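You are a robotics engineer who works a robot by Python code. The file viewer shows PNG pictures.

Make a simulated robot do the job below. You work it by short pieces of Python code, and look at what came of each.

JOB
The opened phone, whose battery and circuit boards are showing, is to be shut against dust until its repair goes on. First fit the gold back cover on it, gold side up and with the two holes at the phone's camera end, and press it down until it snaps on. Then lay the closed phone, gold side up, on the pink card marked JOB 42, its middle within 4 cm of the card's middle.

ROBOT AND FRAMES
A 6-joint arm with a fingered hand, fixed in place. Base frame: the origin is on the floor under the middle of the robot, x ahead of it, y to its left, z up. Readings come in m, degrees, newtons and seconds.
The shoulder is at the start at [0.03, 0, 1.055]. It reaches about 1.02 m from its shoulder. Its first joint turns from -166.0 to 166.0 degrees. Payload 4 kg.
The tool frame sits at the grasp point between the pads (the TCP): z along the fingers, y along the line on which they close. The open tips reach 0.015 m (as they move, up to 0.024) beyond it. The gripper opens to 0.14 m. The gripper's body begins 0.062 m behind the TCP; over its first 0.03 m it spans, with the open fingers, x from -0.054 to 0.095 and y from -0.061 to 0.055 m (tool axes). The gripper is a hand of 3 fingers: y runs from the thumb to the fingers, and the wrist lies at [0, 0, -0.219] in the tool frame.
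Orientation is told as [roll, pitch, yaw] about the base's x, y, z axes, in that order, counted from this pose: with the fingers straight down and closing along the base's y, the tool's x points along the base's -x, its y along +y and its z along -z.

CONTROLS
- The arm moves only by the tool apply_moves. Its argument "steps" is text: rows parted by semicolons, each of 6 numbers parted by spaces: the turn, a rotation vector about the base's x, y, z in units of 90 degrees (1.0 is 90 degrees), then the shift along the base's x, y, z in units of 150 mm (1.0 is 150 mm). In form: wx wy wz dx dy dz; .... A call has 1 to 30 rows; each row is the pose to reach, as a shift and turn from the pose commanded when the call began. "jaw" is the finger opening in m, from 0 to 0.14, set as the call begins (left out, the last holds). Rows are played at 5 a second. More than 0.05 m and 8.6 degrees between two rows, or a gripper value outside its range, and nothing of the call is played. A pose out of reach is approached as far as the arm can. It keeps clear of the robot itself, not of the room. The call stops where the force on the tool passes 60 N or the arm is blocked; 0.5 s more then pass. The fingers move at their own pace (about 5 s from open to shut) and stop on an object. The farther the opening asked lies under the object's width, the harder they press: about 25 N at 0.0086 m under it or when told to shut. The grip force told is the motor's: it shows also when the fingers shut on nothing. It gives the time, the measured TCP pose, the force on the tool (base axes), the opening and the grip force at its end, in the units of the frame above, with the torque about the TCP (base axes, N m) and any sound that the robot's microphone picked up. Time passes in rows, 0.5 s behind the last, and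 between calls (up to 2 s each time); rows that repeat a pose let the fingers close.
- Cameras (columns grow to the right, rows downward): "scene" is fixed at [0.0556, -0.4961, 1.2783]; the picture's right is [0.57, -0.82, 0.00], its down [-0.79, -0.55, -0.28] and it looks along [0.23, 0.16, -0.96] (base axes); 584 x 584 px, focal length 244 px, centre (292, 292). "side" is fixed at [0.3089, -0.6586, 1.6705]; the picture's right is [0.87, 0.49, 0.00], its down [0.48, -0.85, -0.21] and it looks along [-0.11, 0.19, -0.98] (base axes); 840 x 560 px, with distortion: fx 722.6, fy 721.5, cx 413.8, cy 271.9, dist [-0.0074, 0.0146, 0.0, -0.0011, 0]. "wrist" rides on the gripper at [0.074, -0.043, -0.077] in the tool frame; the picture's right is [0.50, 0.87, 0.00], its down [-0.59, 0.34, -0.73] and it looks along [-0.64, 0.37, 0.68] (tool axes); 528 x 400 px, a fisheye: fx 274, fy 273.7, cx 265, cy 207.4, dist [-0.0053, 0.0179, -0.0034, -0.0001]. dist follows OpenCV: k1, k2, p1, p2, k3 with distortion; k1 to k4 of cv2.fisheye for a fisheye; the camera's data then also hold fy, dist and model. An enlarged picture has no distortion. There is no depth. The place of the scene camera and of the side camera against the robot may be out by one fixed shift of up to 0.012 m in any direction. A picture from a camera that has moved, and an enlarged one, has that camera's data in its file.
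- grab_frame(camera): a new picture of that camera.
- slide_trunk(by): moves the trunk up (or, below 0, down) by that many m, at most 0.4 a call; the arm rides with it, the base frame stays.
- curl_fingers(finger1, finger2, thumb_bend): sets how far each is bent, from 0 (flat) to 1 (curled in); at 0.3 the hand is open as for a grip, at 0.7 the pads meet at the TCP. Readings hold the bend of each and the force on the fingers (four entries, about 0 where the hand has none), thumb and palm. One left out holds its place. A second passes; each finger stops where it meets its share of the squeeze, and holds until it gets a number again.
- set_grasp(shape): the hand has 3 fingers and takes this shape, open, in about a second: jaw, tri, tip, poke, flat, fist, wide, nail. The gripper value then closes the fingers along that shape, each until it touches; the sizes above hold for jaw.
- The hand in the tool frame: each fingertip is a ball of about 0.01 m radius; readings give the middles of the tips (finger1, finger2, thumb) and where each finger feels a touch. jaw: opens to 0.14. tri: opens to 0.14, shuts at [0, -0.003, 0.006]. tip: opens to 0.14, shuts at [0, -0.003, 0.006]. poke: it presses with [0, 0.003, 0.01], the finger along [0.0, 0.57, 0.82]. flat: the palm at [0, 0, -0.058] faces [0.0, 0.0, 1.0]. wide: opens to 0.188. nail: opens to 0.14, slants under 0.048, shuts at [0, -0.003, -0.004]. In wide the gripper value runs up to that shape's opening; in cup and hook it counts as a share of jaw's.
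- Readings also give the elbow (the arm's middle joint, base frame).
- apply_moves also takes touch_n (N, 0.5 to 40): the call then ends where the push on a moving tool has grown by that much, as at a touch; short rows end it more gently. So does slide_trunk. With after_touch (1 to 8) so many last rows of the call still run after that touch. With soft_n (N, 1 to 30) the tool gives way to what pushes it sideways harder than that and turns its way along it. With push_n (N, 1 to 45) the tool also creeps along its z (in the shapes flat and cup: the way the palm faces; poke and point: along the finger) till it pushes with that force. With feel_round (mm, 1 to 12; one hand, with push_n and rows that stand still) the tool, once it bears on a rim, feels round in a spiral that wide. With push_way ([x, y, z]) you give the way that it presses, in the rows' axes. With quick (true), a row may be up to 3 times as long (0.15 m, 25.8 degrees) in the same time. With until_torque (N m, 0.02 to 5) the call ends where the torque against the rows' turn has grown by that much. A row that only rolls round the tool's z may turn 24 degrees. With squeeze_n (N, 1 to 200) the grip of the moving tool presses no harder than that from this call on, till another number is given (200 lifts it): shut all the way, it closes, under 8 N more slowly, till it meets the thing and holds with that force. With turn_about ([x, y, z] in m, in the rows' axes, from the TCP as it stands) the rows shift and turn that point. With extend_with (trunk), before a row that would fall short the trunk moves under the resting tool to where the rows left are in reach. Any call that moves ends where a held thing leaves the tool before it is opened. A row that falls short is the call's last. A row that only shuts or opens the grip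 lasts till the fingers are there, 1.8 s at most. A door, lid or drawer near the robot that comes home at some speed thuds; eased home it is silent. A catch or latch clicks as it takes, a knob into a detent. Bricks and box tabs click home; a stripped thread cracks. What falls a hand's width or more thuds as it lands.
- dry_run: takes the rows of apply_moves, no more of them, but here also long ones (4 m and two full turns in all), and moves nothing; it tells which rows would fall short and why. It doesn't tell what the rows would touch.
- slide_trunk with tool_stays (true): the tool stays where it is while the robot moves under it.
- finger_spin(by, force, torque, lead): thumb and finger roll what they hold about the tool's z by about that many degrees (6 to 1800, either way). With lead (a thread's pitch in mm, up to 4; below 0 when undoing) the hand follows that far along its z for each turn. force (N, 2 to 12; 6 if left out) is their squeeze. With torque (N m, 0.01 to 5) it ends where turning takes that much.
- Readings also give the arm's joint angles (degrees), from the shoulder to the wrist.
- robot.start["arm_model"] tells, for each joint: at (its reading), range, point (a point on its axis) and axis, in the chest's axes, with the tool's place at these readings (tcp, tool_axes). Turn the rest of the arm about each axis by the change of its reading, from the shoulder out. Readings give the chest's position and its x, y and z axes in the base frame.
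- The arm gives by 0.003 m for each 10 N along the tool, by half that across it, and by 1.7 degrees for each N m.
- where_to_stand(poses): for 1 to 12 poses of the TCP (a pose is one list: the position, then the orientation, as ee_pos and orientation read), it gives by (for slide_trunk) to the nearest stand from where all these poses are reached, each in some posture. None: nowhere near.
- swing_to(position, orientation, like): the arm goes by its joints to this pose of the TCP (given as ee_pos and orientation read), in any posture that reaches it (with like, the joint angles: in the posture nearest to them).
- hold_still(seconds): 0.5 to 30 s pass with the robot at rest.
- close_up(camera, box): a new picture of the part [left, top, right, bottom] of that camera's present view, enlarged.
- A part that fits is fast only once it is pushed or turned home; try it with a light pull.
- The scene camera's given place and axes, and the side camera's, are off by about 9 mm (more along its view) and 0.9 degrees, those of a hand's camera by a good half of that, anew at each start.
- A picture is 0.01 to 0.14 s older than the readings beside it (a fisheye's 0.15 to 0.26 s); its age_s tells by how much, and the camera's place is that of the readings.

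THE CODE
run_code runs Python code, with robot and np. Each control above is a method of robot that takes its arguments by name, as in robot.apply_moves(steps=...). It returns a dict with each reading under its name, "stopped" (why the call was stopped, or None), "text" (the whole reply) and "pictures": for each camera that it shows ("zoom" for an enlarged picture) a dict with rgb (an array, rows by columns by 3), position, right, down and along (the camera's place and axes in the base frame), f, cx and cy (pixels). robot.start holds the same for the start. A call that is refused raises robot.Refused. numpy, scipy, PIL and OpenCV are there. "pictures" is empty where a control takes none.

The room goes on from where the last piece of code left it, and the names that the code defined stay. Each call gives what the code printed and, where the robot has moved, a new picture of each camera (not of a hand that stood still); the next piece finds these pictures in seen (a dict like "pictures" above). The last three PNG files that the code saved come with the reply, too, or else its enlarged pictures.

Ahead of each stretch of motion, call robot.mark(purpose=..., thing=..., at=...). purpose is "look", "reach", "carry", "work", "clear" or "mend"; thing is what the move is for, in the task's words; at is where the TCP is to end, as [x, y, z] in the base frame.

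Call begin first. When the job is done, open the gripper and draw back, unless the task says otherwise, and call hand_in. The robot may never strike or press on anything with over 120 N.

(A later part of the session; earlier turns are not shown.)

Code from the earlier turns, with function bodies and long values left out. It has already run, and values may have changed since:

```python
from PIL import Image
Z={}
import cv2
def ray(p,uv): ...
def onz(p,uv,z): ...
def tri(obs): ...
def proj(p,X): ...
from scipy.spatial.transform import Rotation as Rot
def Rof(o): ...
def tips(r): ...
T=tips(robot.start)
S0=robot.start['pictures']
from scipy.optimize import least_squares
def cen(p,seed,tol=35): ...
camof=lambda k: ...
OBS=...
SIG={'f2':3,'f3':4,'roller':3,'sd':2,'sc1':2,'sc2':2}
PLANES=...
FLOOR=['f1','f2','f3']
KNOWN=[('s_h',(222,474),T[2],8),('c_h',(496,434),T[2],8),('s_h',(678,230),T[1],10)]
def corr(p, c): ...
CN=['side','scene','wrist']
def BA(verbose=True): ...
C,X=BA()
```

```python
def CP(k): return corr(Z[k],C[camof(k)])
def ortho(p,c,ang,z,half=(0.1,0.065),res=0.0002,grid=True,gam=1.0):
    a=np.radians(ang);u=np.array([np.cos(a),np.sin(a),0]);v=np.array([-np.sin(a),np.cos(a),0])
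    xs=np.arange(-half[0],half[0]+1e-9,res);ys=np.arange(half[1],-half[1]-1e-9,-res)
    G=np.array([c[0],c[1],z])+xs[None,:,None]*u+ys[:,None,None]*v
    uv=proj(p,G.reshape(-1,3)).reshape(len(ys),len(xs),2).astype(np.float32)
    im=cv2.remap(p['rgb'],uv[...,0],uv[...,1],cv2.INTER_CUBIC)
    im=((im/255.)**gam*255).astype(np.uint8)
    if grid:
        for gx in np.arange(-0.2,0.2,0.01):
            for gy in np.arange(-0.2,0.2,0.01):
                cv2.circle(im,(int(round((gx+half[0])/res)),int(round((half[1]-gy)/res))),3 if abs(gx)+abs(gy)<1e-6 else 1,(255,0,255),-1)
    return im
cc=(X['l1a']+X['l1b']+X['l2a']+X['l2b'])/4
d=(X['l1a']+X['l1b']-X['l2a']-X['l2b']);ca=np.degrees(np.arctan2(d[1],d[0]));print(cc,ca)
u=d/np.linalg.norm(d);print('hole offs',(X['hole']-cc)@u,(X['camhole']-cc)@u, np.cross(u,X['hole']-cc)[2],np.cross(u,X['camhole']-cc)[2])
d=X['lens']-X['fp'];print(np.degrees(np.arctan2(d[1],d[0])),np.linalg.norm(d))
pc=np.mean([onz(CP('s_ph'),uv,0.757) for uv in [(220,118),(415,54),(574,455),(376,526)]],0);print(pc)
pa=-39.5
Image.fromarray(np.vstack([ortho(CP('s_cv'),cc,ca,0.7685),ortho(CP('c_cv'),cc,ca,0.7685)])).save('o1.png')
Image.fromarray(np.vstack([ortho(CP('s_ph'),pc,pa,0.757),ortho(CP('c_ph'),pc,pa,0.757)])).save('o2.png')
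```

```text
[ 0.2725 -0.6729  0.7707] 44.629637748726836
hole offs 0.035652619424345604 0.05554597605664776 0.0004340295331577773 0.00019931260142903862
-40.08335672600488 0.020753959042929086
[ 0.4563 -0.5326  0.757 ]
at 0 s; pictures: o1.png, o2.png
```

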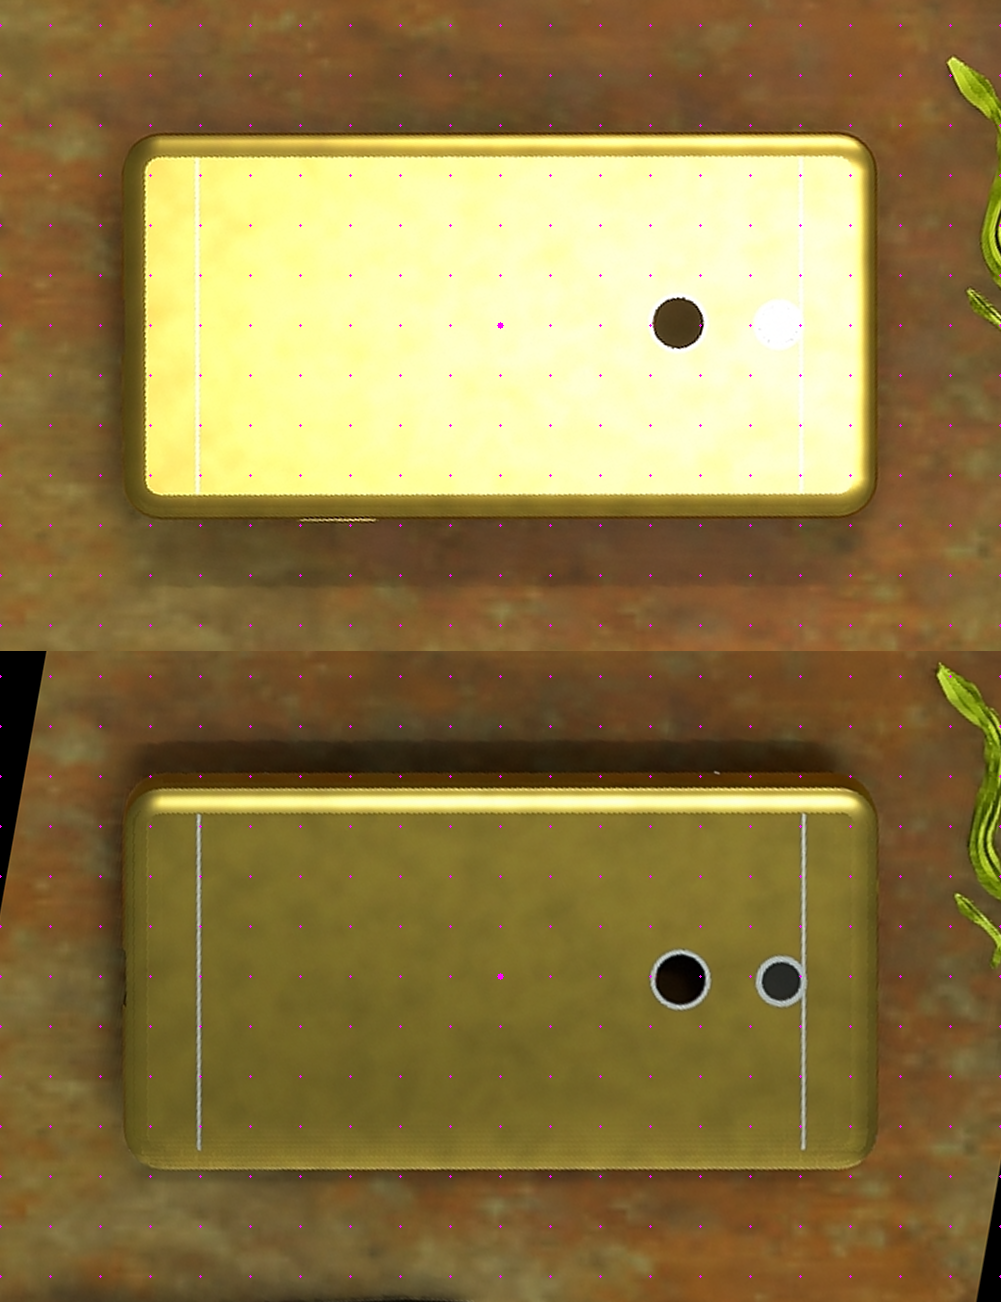

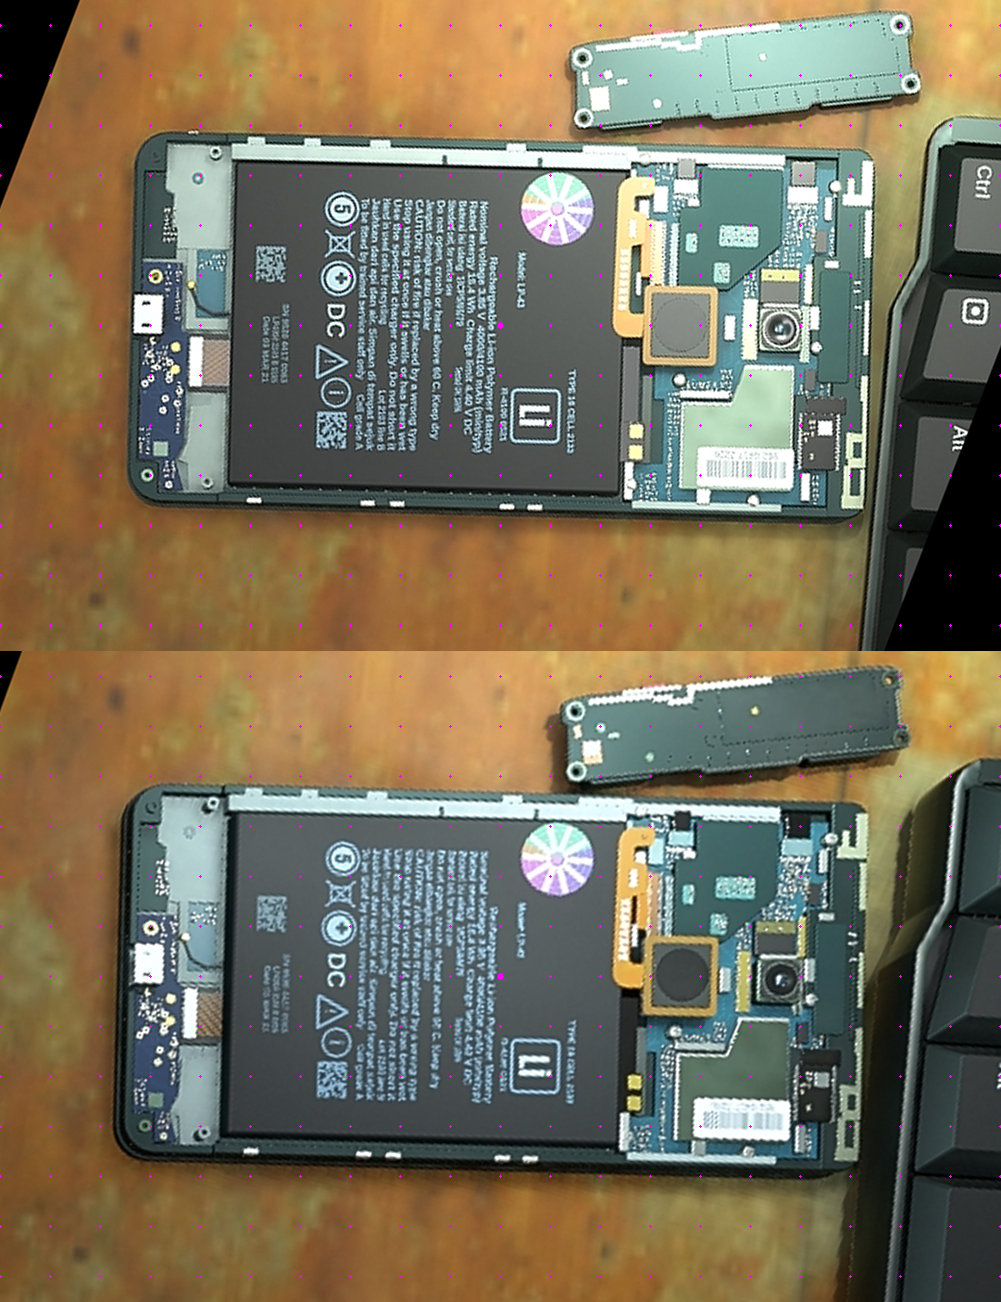

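```python
Z['s_ph2']=robot.close_up(camera='side',box=[530,410,670,504])['pictures']['zoom']
Z['s_ph3']=robot.close_up(camera='side',box=[490,332,630,426])['pictures']['zoom']
Z['c_ph2']=robot.close_up(camera='scene',box=[405,200,455,250])['pictures']['zoom']
Z['s_ph4']=robot.close_up(camera='side',box=[550,440,620,487])['pictures']['zoom']
pa=-41.0
for k in ['s_ph4','c_ph2']: Image.fromarray(Z[k]['rgb']).save(k+'.png')
a=ortho(CP('s_ph2'),pc,pa,0.757,half=(0.095,0.05),res=0.000125);b=ortho(CP('s_ph3'),pc,pa,0.757,half=(0.095,0.05),res=0.000125)
a[:,:830]=b[:,:830]
Image.fromarray(a).save('o2.png')
```

```text
at 0 s; pictures: s_ph4.png, c_ph2.png, o2.png
```

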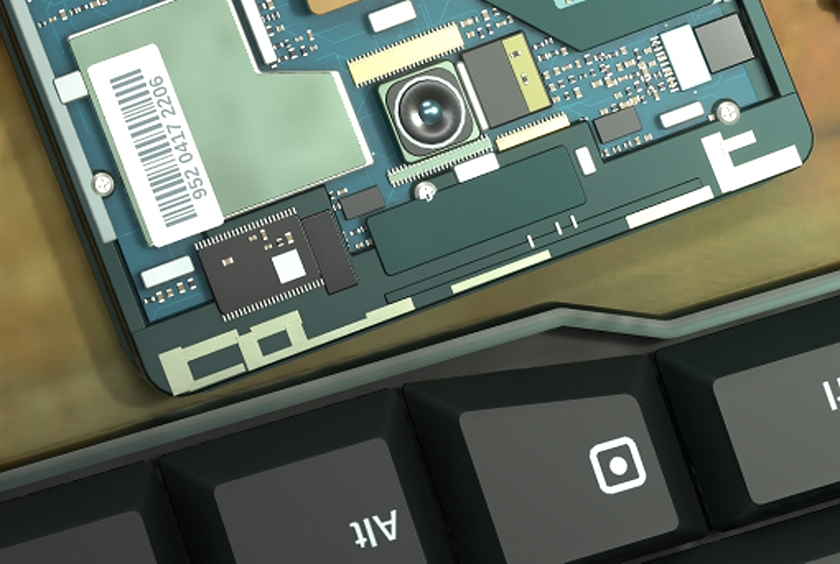

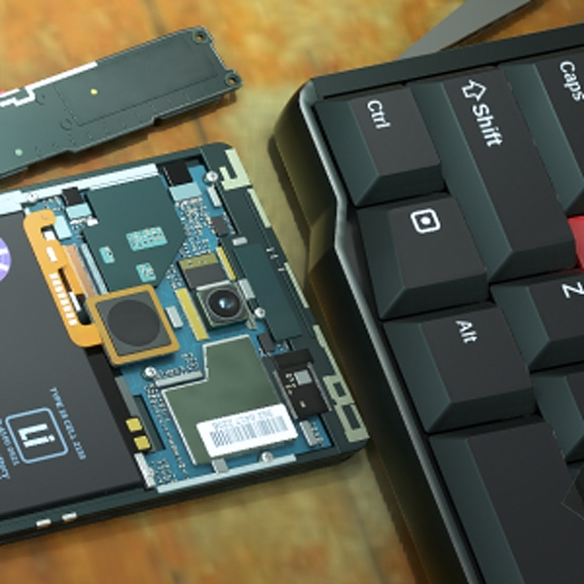

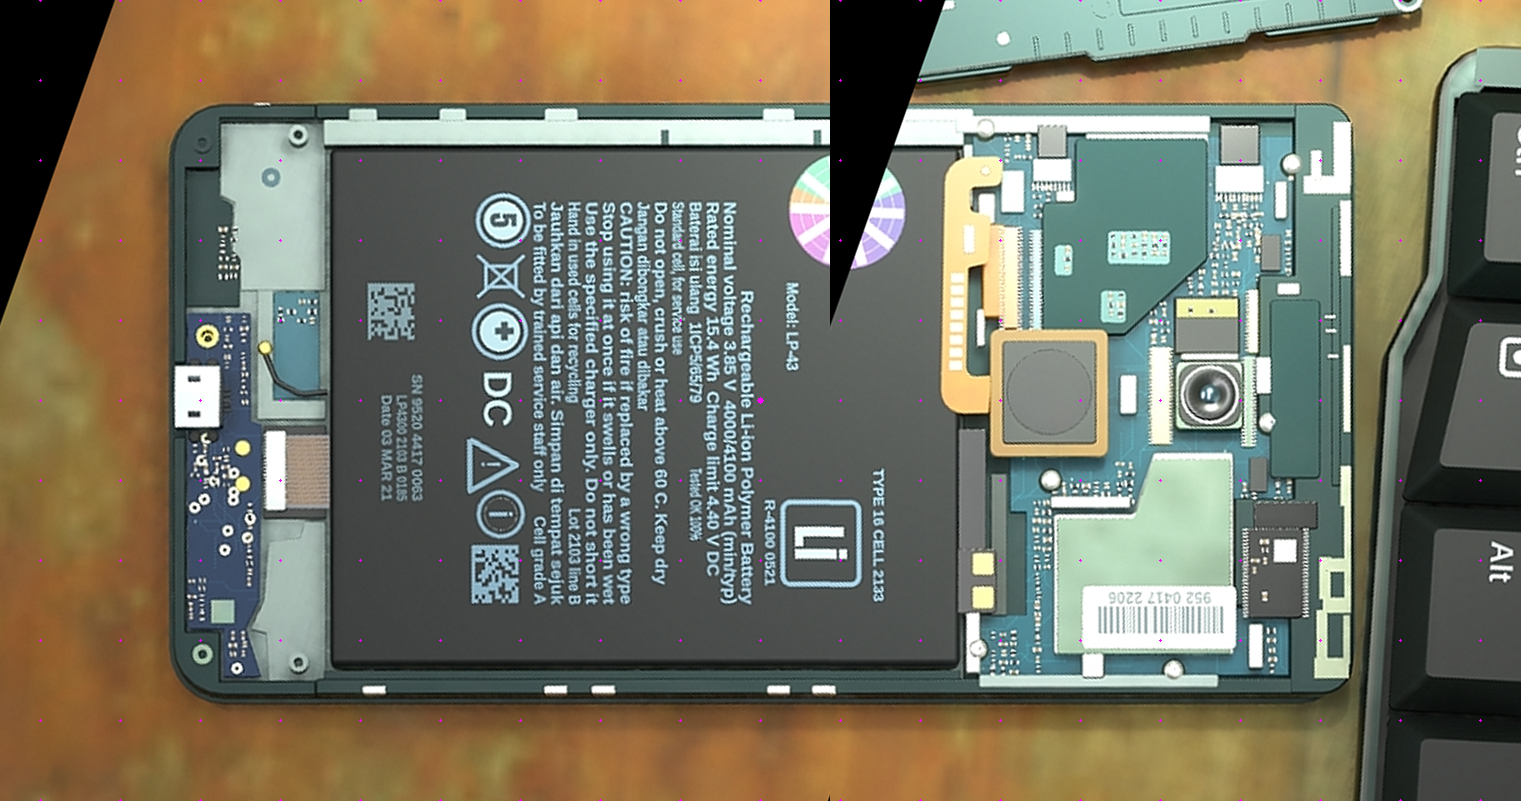

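```python
def uv_(a):
    a=np.radians(a);return np.array([np.cos(a),np.sin(a),0]),np.array([-np.sin(a),np.cos(a),0])
card=np.mean([X[k] for k in ['c1','c2','c3','c4']],0);d=X['c2']+X['c3']-X['c1']-X['c4'];carda=np.degrees(np.arctan2(d[1],d[0]));print(card,carda)
def tcp_for(c,a,z,du=-0.004,dv=-0.016):
    u,v=uv_(a);p=np.array(c)+du*u+dv*v;p[2]=z;return p
P1=tcp_for(cc,ca,0.782);P2=tcp_for(pc,pa,0.774);u,v=uv_(carda);P3=tcp_for(card+0.015*u+0.008*v,carda,0.774)
print(P1,P2,P3)
poses=[list(P1)+[0,0,ca-180],list(P2)+[0,0,pa+180],list(P3)+[0,0,carda+180],list(P3+[0,0,0.05])+[0,0,carda+180]]
print(robot.where_to_stand(poses=[[float(x) for x in p] for p in poses])['text'])
def rows_txt(rows): return '; '.join(' '.join('%.5f'%x for x in r) for r in rows)
def row(dp,dyaw=0,drx=0,dry=0): return [drx/90,dry/90,dyaw/90]+list(np.array(dp)/0.15)
p0=np.array(robot.start['ee_pos'])
print(robot.dry_run(steps=rows_txt([row(P1+[0,0,.05]-p0,ca-180),row(P1-p0,ca-180),row(P2+[0,0,.04]-p0,pa-180),row(P2-p0,pa-180),row(P3+[0,0,.05]-p0,carda-180),row(P3-p0,carda-180)]))['text'])
Image.fromarray(ortho(CP('side0'),card,carda,0.7523,half=(0.16,0.14),res=0.0004)).save('o1.png')
```

```text
[ 0.1378 -0.7629  0.7523] -51.05846697632816
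[ 0.2809 -0.6871  0.782 ] [ 0.4428 -0.5421  0.774 ] [ 0.1384 -0.7765  0.774 ]
by: None
every row is in reach
fingertips at the last pose, as now bent (base frame): [[0.151, -0.856, 0.769], [0.063, -0.747, 0.769], [0.2, -0.726, 0.769]]
at 0 s; pictures: scene, wrist, side, o1.png
```

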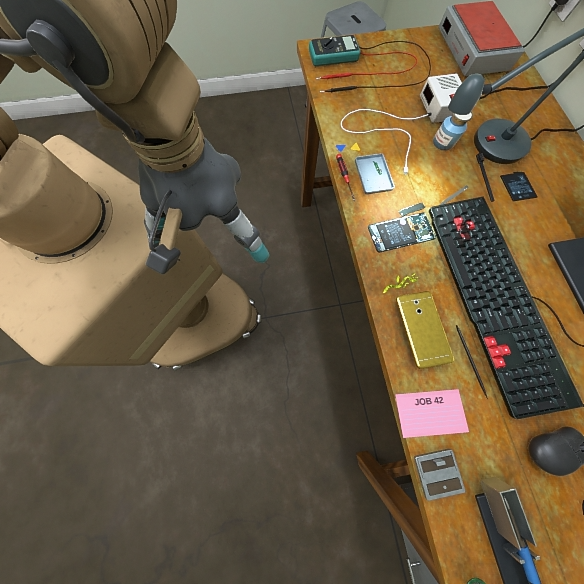

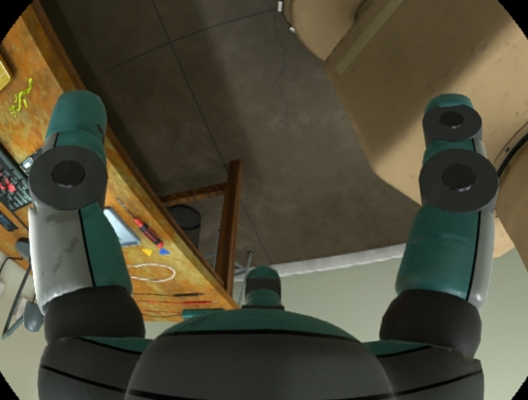

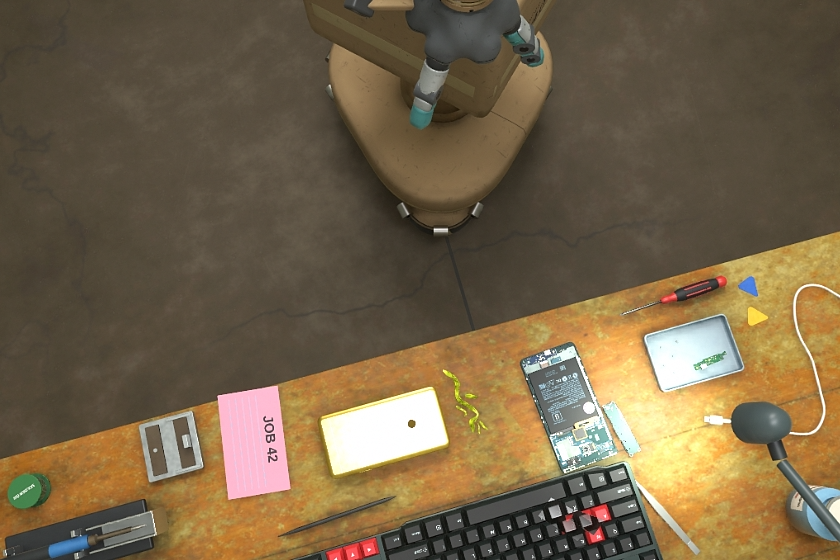

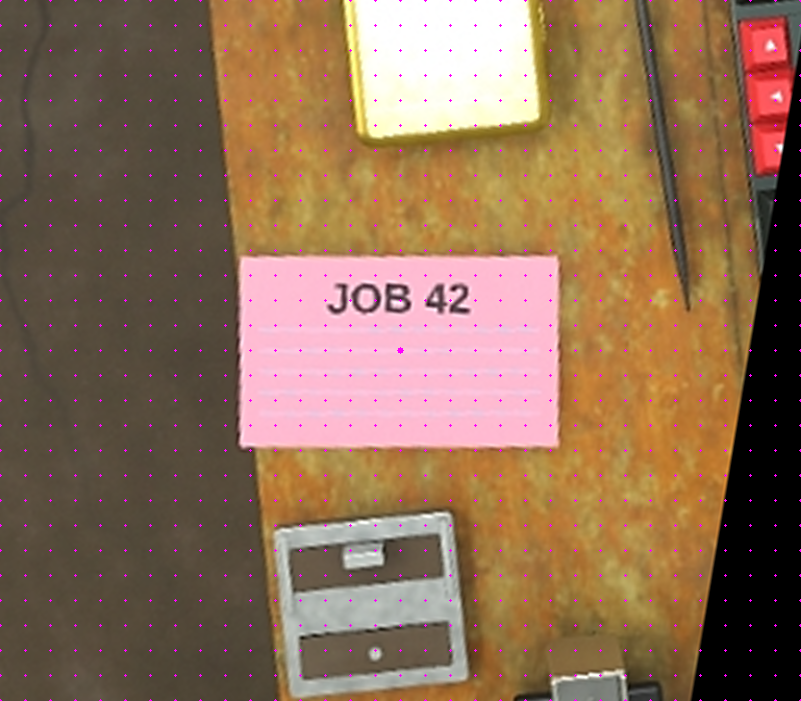

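```python
for p in poses: print(np.round(p,3),robot.where_to_stand(poses=[[float(x) for x in p]])['text'])
for e in [0,0.005,0.01,0.02,0.03]:
    print(e,robot.dry_run(steps=rows_txt([row(P1-p0,ca-180),row(P3+[0,-e,.03]-p0,carda-180),row(P3+[0,-e,0]-p0,carda-180)]))['text'])
```

```text
[   0.281   -0.687    0.782    0.       0.    -135.37 ] by: 0.0
[  0.443  -0.542   0.774   0.      0.    139.   ] by: 0.0
[  0.138  -0.777   0.774   0.      0.    128.942] by: None
[  0.138  -0.777   0.824   0.      0.    128.942] by: None
0 every row is in reach
fingertips at the last pose, as now bent (base frame): [[0.151, -0.856, 0.769], [0.063, -0.747, 0.769], [0.2, -0.726, 0.769]]
0.005 would fall short: row 3 (row 3: joint 2 at its end (1 is at the shoulder); short by 0.017 m and 0.0 degrees; the last pose is in reach with the trunk moved by -0.05 m; with extend_with the robot looks for a place from which the rows are in reach)
fingertips at the last pose, as now bent (base frame): [[0.151, -0.861, 0.769], [0.063, -0.752, 0.769], [0.2, -0.731, 0.769]]
0.01 would fall short: row 2, 3 (row 2: joint 2 at its end (1 is at the shoulder); short by 0.005 m and 2.0 degrees; the last pose is in reach with the trunk moved by -0.05 m; with extend_with the robot looks for a place from which the rows are in reach)
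fingertips at the last pose, as now bent (base frame): [[0.151, -0.866, 0.769], [0.063, -0.757, 0.769], [0.2, -0.736, 0.769]]
0.02 would fall short: row 2, 3 (row 2: joint 2 at its end (1 is at the shoulder); short by 0.024 m and 12.0 degrees; no clear posture reaches the last pose from here; it does with the tool turned by [-23.0, -19.0, 0.0] degrees about the base axes; with extend_with the robot looks for a place from which the rows are in reach)
fingertips at the last pose, as now bent (base frame): [[0.151, -0.876, 0.769], [0.063, -0.767, 0.769], [0.2, -0.746, 0.769]]
0.03 would fall short: row 2, 3 (row 2: joint 2 at its end (1 is at the shoulder); short by 0.045 m and 23.0 degrees; no clear posture reaches the last pose from here; it does with the tool turned by [-23.0, -19.0, 0.0] degrees about the base axes; with extend_with the robot looks for a place from which the rows are in reach)
fingertips at the last pose, as now bent (base frame): [[0.151, -0.886, 0.769], [0.063, -0.777, 0.769], [0.2, -0.756, 0.769]]
at 0 s; pictures: scene, wrist, side
```

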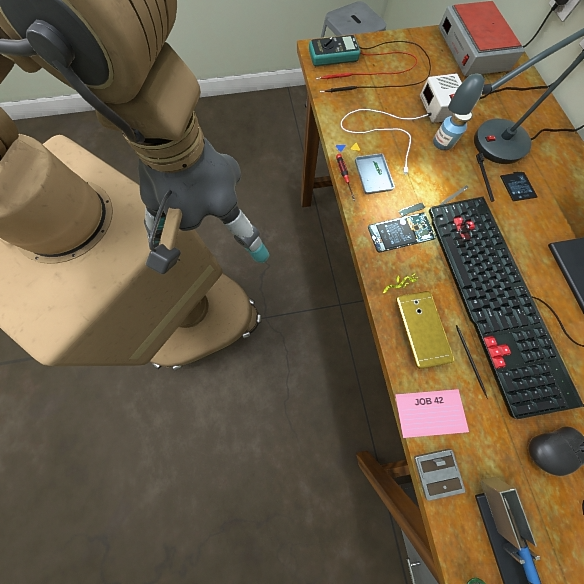

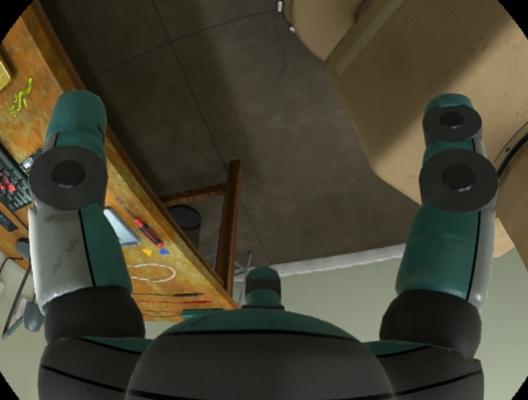

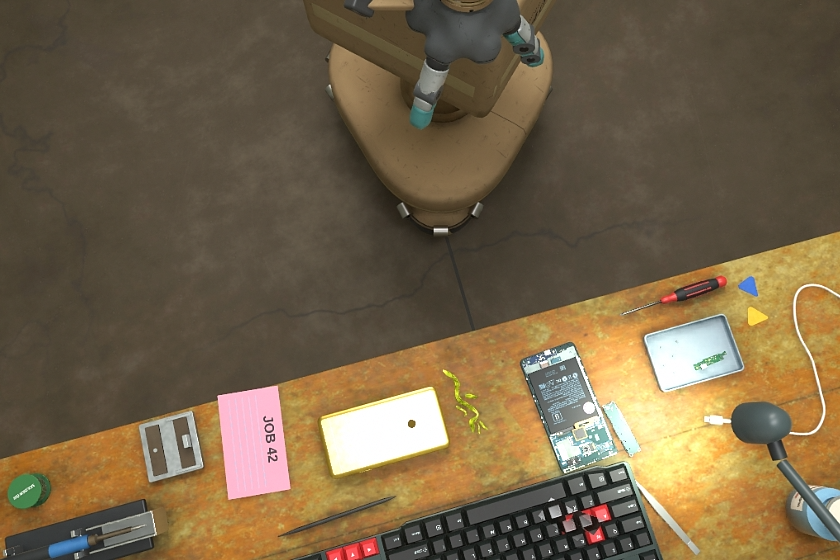

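```python
CMD={'p':np.array(robot.start['ee_pos'],float),'yaw':0.0}
LOG=[]
def brief(r):
    print({k:r.get(k) for k in ['stopped','time_s','ee_pos','orientation','force','wrist_torque','opening','gripper_force','bend','finger forces','fingertips']})
    ex=[l for l in r['text'].split('\n') if not any(l.startswith(k) for k in ['time_s','ee_pos','orientation','force:','wrist_torque','opening','gripper_force','bend','finger forces','fingertips','chest axes','shape'])]
    print(ex)
def ease(n):
    t=np.arange(1,n+1)/n;return 0.5-0.5*np.cos(np.pi*t)
def bez(P,s):
    P=[np.array(p,float) for p in P]
    while len(P)>1:P=[a*(1-s)+b*s for a,b in zip(P,P[1:])]
    return P[0]
def go(p,yaw=None,n=10,via=(),hold=0,**kw):
    yaw=CMD['yaw'] if yaw is None else yaw
    rows=[row(bez([CMD['p'],*via,p],s)-CMD['p'],(yaw-CMD['yaw'])*s) for s in ease(n)]
    rows+=[rows[-1]]*hold
    r=robot.apply_moves(steps=rows_txt(rows),**kw);LOG.append(r)
    CMD['p']=np.array(p,float);CMD['yaw']=yaw
    if r['stopped'] or 'push_n' in kw: CMD['p']=np.array(r['ee_pos'],float)
    brief(r);return r
H1=P1.copy();H1[2]=0.822
robot.mark(purpose='reach',thing='gold back cover',at=[float(x) for x in P1])
r=go(H1,ca-180,n=26,via=[H1+[-0.01,0.03,0.10]],jaw=0.13)
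```

```text
{'stopped': None, 'time_s': 5.5, 'ee_pos': [0.2803, -0.688, 0.8227], 'orientation': [-0.1, 0.2, -135.3], 'force': [0.5, 0.6, 0.7], 'wrist_torque': [0.02, 0.03, 0.02], 'opening': 0.131, 'gripper_force': 0.1, 'bend': [0.33, 0.33, 0.33], 'finger forces': [0.0, 0.1, 0.0, 0.0, 0.1, 0.1], 'fingertips': [[0.0649, 0.0367, 0.0052], [-0.0652, 0.0375, 0.006], [-0.0001, -0.0754, 0.0066]]}
['joint angles: [70.0, 66.9, 0.0, 117.7, 0.1, 90.2, -24.8]', 'elbow: [0.1429, -0.3151, 1.1977]', "joints allow a turn about the tool's z of: [190.0, -140.0]", 'trunk travel left (down, up): [-0.054, 0.536]', 'chest position: [-0.0002, -0.0008, 1.0548]']
at 5 s; pictures: scene, wrist, side
```

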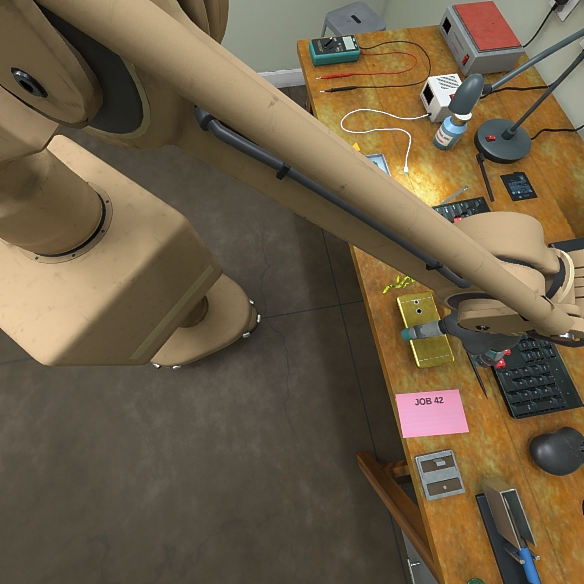

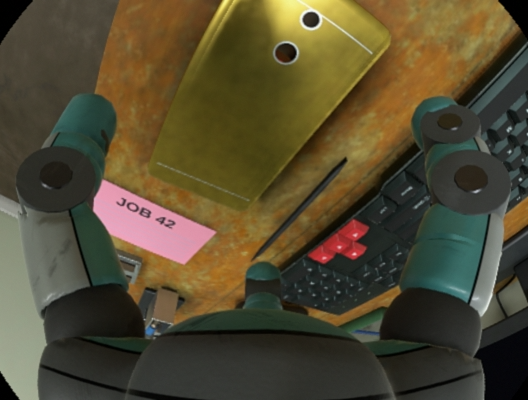

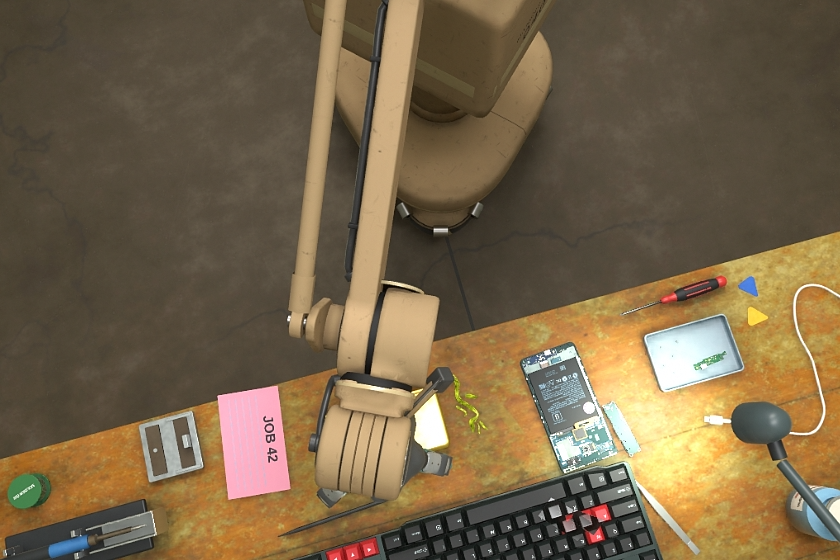

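```python
Z['wrist1']=seen['wrist'];Z['scene1']=seen['scene'];Z['side1']=seen['side'];R1=r
Z['w_a']=robot.close_up(camera='wrist',box=[230,0,400,100])['pictures']['zoom']
Z['w_b']=robot.close_up(camera='wrist',box=[95,140,275,280])['pictures']['zoom']
Z['c_t1']=robot.close_up(camera='scene',box=[385,285,505,405])['pictures']['zoom']
for k in ['wrist1','w_a','w_b']: print({a:b for a,b in Z[k].items() if a!='rgb'})
def show(k,names=(),pts=(),sc=2,fn=None,gam=1.0,p=None):
    p=CP(k) if p is None else p
    im=cv2.resize(((p['rgb']/255.)**gam*255).astype(np.uint8),None,fx=sc,fy=sc,interpolation=cv2.INTER_CUBIC)
    for n,P in [(n,X[n]) for n in names]+[('',P) for P in pts]:
        q=proj(p,P)[0];Q=(q+0.5)*sc-0.5
        if np.abs(Q).max()<5000:
            cv2.drawMarker(im,(int(round(Q[0])),int(round(Q[1]))),(255,0,0),cv2.MARKER_CROSS,8,1)
            print(k,n,q)
    Image.fromarray(im).save(fn or k+'.png')
show('w_a',['hole','camhole','l1a','l1b']);show('w_b',['l2a','l2b','c1','c2','c3']);show('c_t1',pts=tips(r))
```

```text
{'position': array([ 0.3026, -0.6078,  0.9007]), 'right': array([ 0.9647, -0.2636,  0.0005]), 'down': array([-0.1797, -0.6563,  0.7328]), 'along': array([-0.1928, -0.707 , -0.6804]), 'f': 274.0, 'cx': 265.0, 'cy': 207.4, 'fy': 273.7, 'dist': array([-0.0053,  0.0179, -0.0034, -0.0001]), 'model': 'fisheye', 'age_s': 0.214}
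{'position': array([ 0.3026, -0.6078,  0.9007]), 'right': array([ 0.9647, -0.2636,  0.0005]), 'down': array([-0.1797, -0.6563,  0.7328]), 'along': array([-0.1928, -0.707 , -0.6804]), 'f': 624.8, 'cx': 99.7, 'cy': 723.0, 'age_s': 0.214}
{'position': array([ 0.3026, -0.6078,  0.9007]), 'right': array([ 0.9647, -0.2636,  0.0005]), 'down': array([-0.1797, -0.6563,  0.7328]), 'along': array([-0.1928, -0.707 , -0.6804]), 'f': 683.7, 'cx': 502.1, 'cy': 255.6, 'age_s': 0.214}
w_a hole [126.4578 330.6816]
w_a camhole [193.1751 210.318 ]
w_a l1a [20.2029 15.8054]
w_a l1b [360.9303 303.2058]
w_b l2a [200.0562 144.0539]
w_b l2b [449.7199 240.9449]
w_b c1 [-34.4097 155.8411]
w_b c2 [374.5292 319.353 ]
w_b c3 [288.7661 407.007 ]
c_t1  [333.3287  21.9818]
c_t1  [459.037  352.8336]
c_t1  [112.6088 232.7336]
at 5 s; pictures: w_a.png, w_b.png, c_t1.png
```

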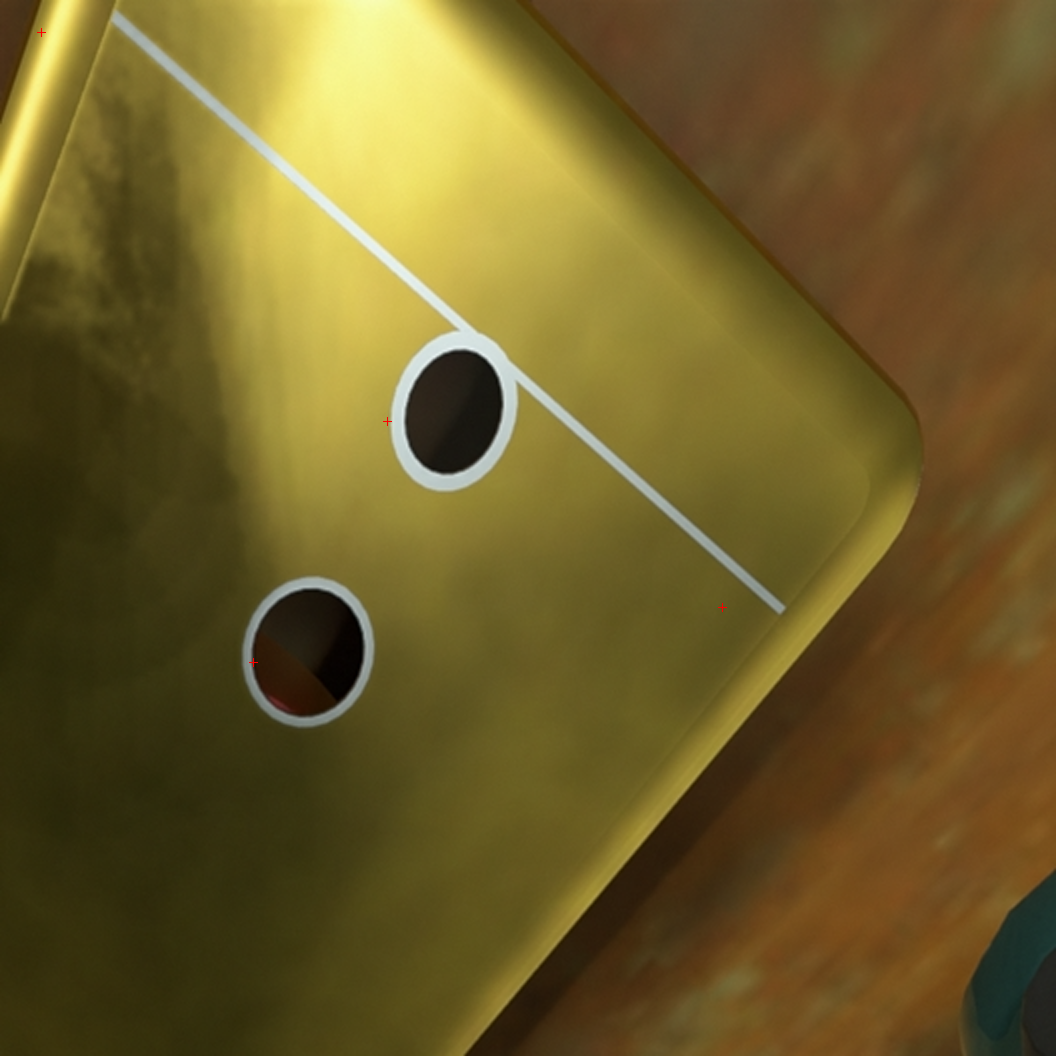

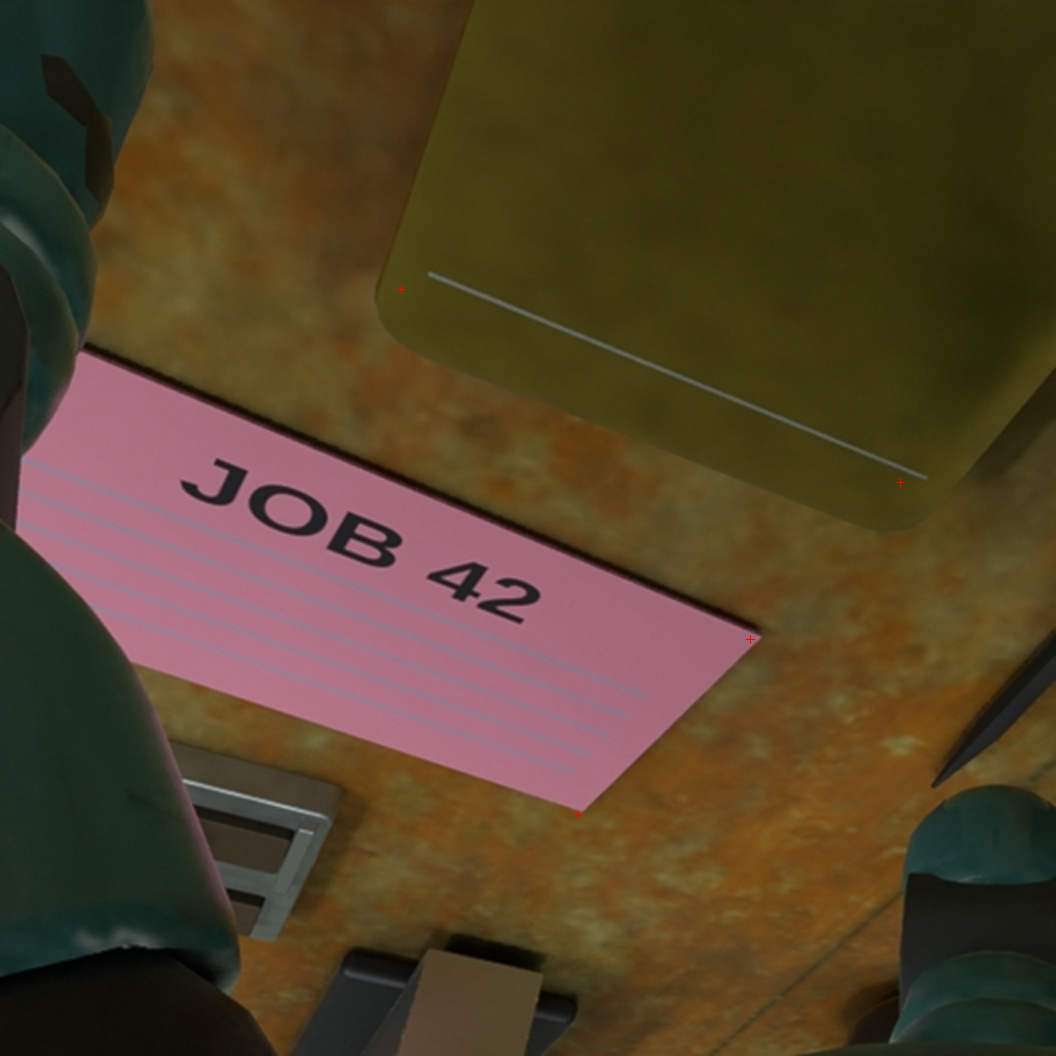

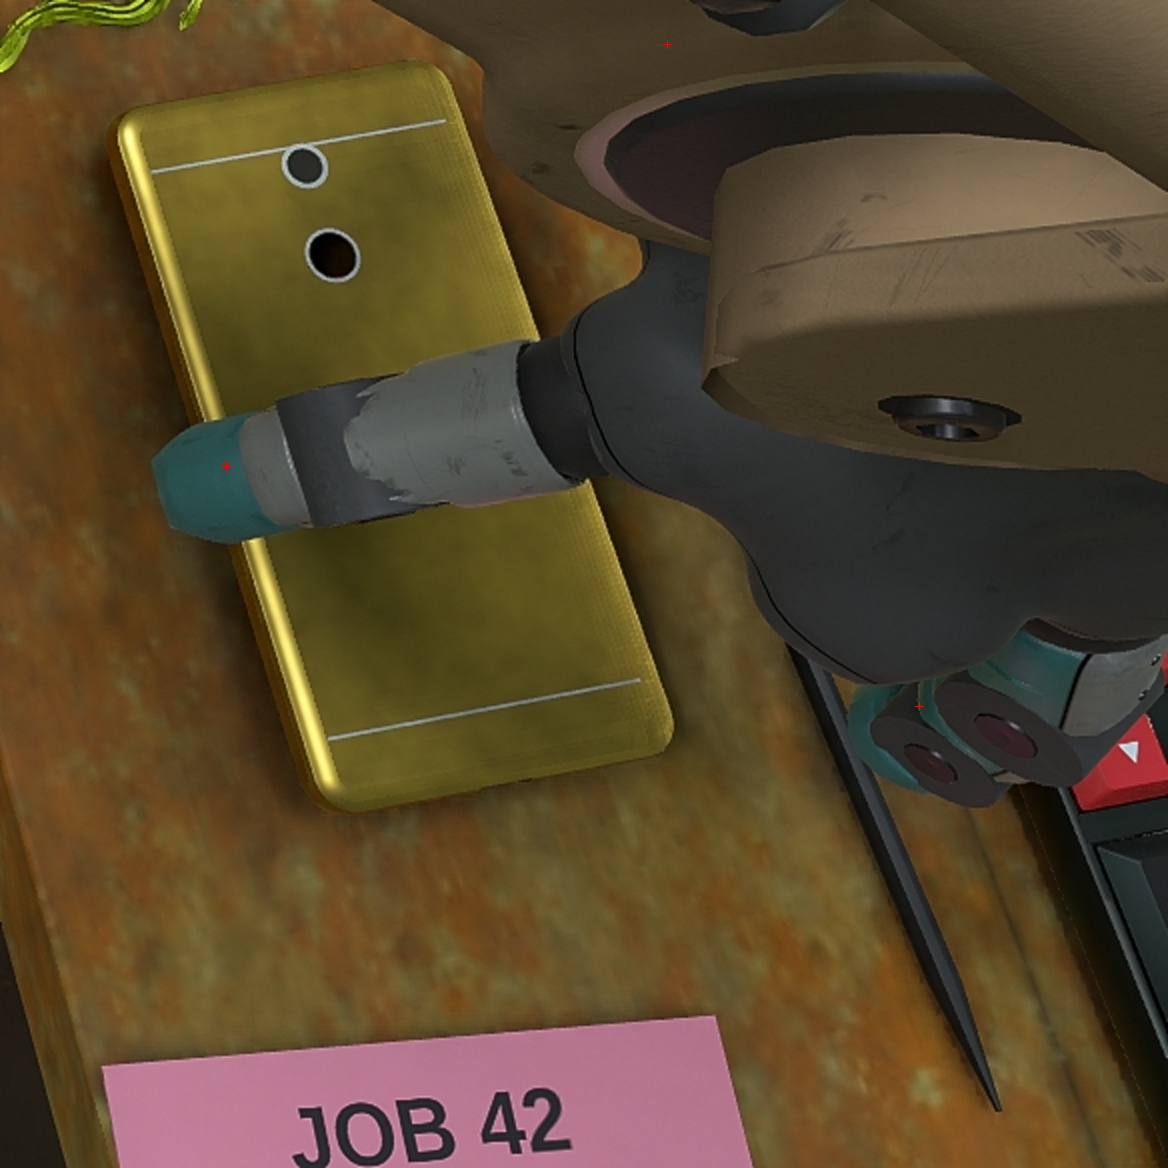

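```python
h=lambda x,y,s=2:((x+0.5)/s-0.5,(y+0.5)/s-0.5)
OBS['hole'].append(('w_a',h(308,653)));OBS['camhole'].append(('w_a',h(453.5,412)))
OBS['l1a'].append(('w_a',h(114,16)));OBS['l1b'].append(('w_a',h(783,610)))
OBS['l2a'].append(('w_b',h(428,273)));OBS['l2b'].append(('w_b',h(927,478)))
OBS['c2'].append(('w_b',h(762,635)));OBS['c3'].append(('w_b',h(583,812)))
KNOWN.append(('c_t1',h(218,481),tips(R1)[2],4))
def posekey(k): return tuple(np.round(Z[k]['position'],4)) if camof(k)=='wrist' else None
def corr2(p,c,e=None):
    q=corr(p,c)
    if e is not None:
        Rm=Rot.from_rotvec(e[:3]).as_matrix()
        for a in ['right','down','along']: q[a]=Rm@q[a]
        q['position']=q['position']+e[3:]
    return q
EXTRA=[]
def BA(verbose=True):
    names=list(OBS)
    X0=np.array([X[n] if n in X else tri([(Z[k],uv) for k,uv in OBS[n]])[0] for n in names])
    PK=sorted({posekey(k) for n in names for k,_ in OBS[n]}-{None});o=18+6*len(PK)
    def unpack(x):
        return {c:x[6*i:6*i+6] for i,c in enumerate(CN)},{k:x[18+6*i:24+6*i] for i,k in enumerate(PK)},dict(zip(names,x[o:].reshape(-1,3)))
    def res(x,show=False):
        C,E,X=unpack(x);P={};r=[]
        def cam(k):
            if k not in P:P[k]=corr2(Z[k],C[camof(k)],E.get(posekey(k)))
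            return P[k]
        for n in names:
            for k,uv in OBS[n]:
                e=(proj(cam(k),X[n])[0]-uv);r+=list(e/SIG.get(n,.7))
                if show and np.abs(e).max()>1.2:print('res',n,k,e)
        for k,uv,Xk,s in KNOWN:
            e=(proj(cam(k),Xk)[0]-uv);r+=list(e/s)
            if show:print('known',k,e)
        for pl,ns in PLANES.items():
            z=np.array([X[n][2] for n in ns]);r+=list((z-z.mean())/0.0003)
        r+=[X[n][2]/0.001 for n in FLOOR]
        for c in CN:
            w=0.55 if c=='wrist' else 1
            r+=list(C[c][:3]/np.radians(0.55*w))+list(C[c][3:]/(np.array([.005,.005,.008])*w*(1 if c=='wrist' else 1.3)))
        for k in PK: r+=list(E[k][:3]/np.radians(0.12))+list(E[k][3:]/0.0006)
        for f in EXTRA: r+=list(f(C,X))
        return np.array(r)
    s=least_squares(res,np.r_[np.concatenate([C[c] for c in CN]),np.zeros(6*len(PK)),X0.ravel()],x_scale=0.01)
    res(s.x,verbose)
    sd=np.sqrt(np.diag(np.linalg.inv(s.jac.T@s.jac)))
    C_,E_,X_=unpack(s.x);CS,_,SD=unpack(sd)
    if verbose:
        print('cost',s.cost,len(s.fun)-len(s.x))
        for c in CN:print(c,np.degrees(C_[c][:3]),C_[c][3:],CS[c][3:])
        for k in PK:print(k,np.degrees(E_[k][:3]),E_[k][3:])
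        for n in ['hole','l1a','l1b','l2a','l2b','lens','fp','holo','qr','b1','c1','c3']:print(n,X_[n],SD[n])
    return C_,E_,X_
C,E,X=BA()
def CP(k): return corr2(Z[k],C[camof(k)],E.get(posekey(k)))
for rr,k in [(robot.start,'wrist0'),(R1,'wrist1')]:
    print('cam in tool',Rof(rr['orientation']).T@(Z[k]['position']-np.array(rr['ee_pos'])),Rof(rr['orientation']).T@(CP(k)['position']-np.array(rr['ee_pos'])))
Z['w_t']=robot.close_up(camera='wrist',box=[10,70,150,220])['pictures']['zoom']
Z['w_f1']=robot.close_up(camera='wrist',box=[380,70,520,220])['pictures']['zoom']
Z['w_f2']=robot.close_up(camera='wrist',box=[220,240,310,330])['pictures']['zoom']
def ball(p,im,c,rad,sc,col=(255,0,0)):
    d=c-p['position'];L=np.linalg.norm(d);d/=L;a=np.cross(d,[0,0,1.]);a/=np.linalg.norm(a);b=np.cross(d,a)
    t=np.linspace(0,2*np.pi,60)[:,None];rr=rad*np.sqrt(1-(rad/L)**2)
    q=(proj(p,c-d*rad**2/L+rr*(np.cos(t)*a+np.sin(t)*b))+0.5)*sc-0.5
    if np.abs(q).max()<5000 and d@p['along']>0: cv2.polylines(im,[np.round(q).astype(np.int32)],True,col,1)
def tipsr(r,rad):
    return np.array(r['ee_pos'])+np.array([[.866*rad,.5*rad,.006],[-.866*rad,.5*rad,.006],[0,-rad,.006]])@Rof(r['orientation']).T
ims=[]
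for k in ['w_t','w_f2','w_f1']:
    p=CP(k);im=((p['rgb']/255.)**0.7*255).astype(np.uint8)
    for t in tipsr(R1,0.0752):ball(p,im,t,0.01,1)
    ims.append(im)
Image.fromarray(np.hstack(ims)).save('o1.png')
ims=[]
for k,TT in [('c_t1',tipsr(R1,0.0752)),('c_h',T),('s_h',T)]:
    p=CP(k);im=((p['rgb']/255.)**0.7*255).astype(np.uint8)
    for t in TT:ball(p,im,t,0.01,1)
    ims.append(im[:564])
Image.fromarray(np.hstack(ims)).save('o2.png')
```

```text
res l1a s_cv [-1.3686  0.2422]
res f3 c_fl [0.4181 1.4567]
res f3 w_fl [-0.1517  1.3142]
res roller w_fl [0.6235 1.4435]
known s_h [ 1.408 -3.53 ]
known c_h [-9.053   4.7854]
known s_h [-10.5824   1.1497]
known c_t1 [-0.031  -1.8065]
cost 30.17517997498445 95
side [0.4108 0.1855 0.157 ] [-0.002  -0.0012 -0.0016] [0.0021 0.0026 0.0034]
scene [0.4836 0.1971 0.1202] [-0.0042 -0.0067  0.0078] [0.0011 0.001  0.0019]
wrist [-0.6125  0.2891 -0.4907] [-0.0016  0.0023  0.003 ] [0.0014 0.0016 0.0016]
(np.float64(0.0798), np.float64(-0.3319), np.float64(1.0491)) [ 0.0981 -0.0956 -0.2075] [-0.      0.0001 -0.0003]
(np.float64(0.3026), np.float64(-0.6078), np.float64(0.9007)) [0.0505 0.0506 0.2935] [-0.0002 -0.      0.0003]
hole [ 0.3001 -0.6473  0.7722] [0.0012 0.0011 0.0025]
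l1a [ 0.2945 -0.6069  0.7722] [0.0011 0.0009 0.0026]
l1b [ 0.3411 -0.6543  0.7722] [0.0014 0.0011 0.0025]
l2a [ 0.2088 -0.6911  0.772 ] [0.001  0.0012 0.0025]
l2b [ 0.2555 -0.7386  0.772 ] [0.0013 0.0014 0.0025]
lens [ 0.5025 -0.5691  0.7582] [0.0021 0.0014 0.0027]
fp [ 0.4866 -0.5557  0.7588] [0.002  0.0013 0.0027]
holo [ 0.4823 -0.5219  0.7595] [0.002  0.0013 0.0027]
qr [ 0.4315 -0.4939  0.7585] [0.0017 0.0011 0.0027]
b1 [ 0.5062 -0.5013  0.7564] [0.002  0.0013 0.0026]
c1 [ 0.1302 -0.6892  0.754 ] [0.0009 0.0012 0.0026]
c3 [ 0.1504 -0.8352  0.7542] [0.0013 0.0019 0.0026]
cam in tool [ 0.0742 -0.0437 -0.0794] [ 0.0701 -0.0431 -0.0787]
cam in tool [ 0.0725 -0.0415 -0.0777] [ 0.0683 -0.0411 -0.0776]
at 5 s; pictures: o1.png
```

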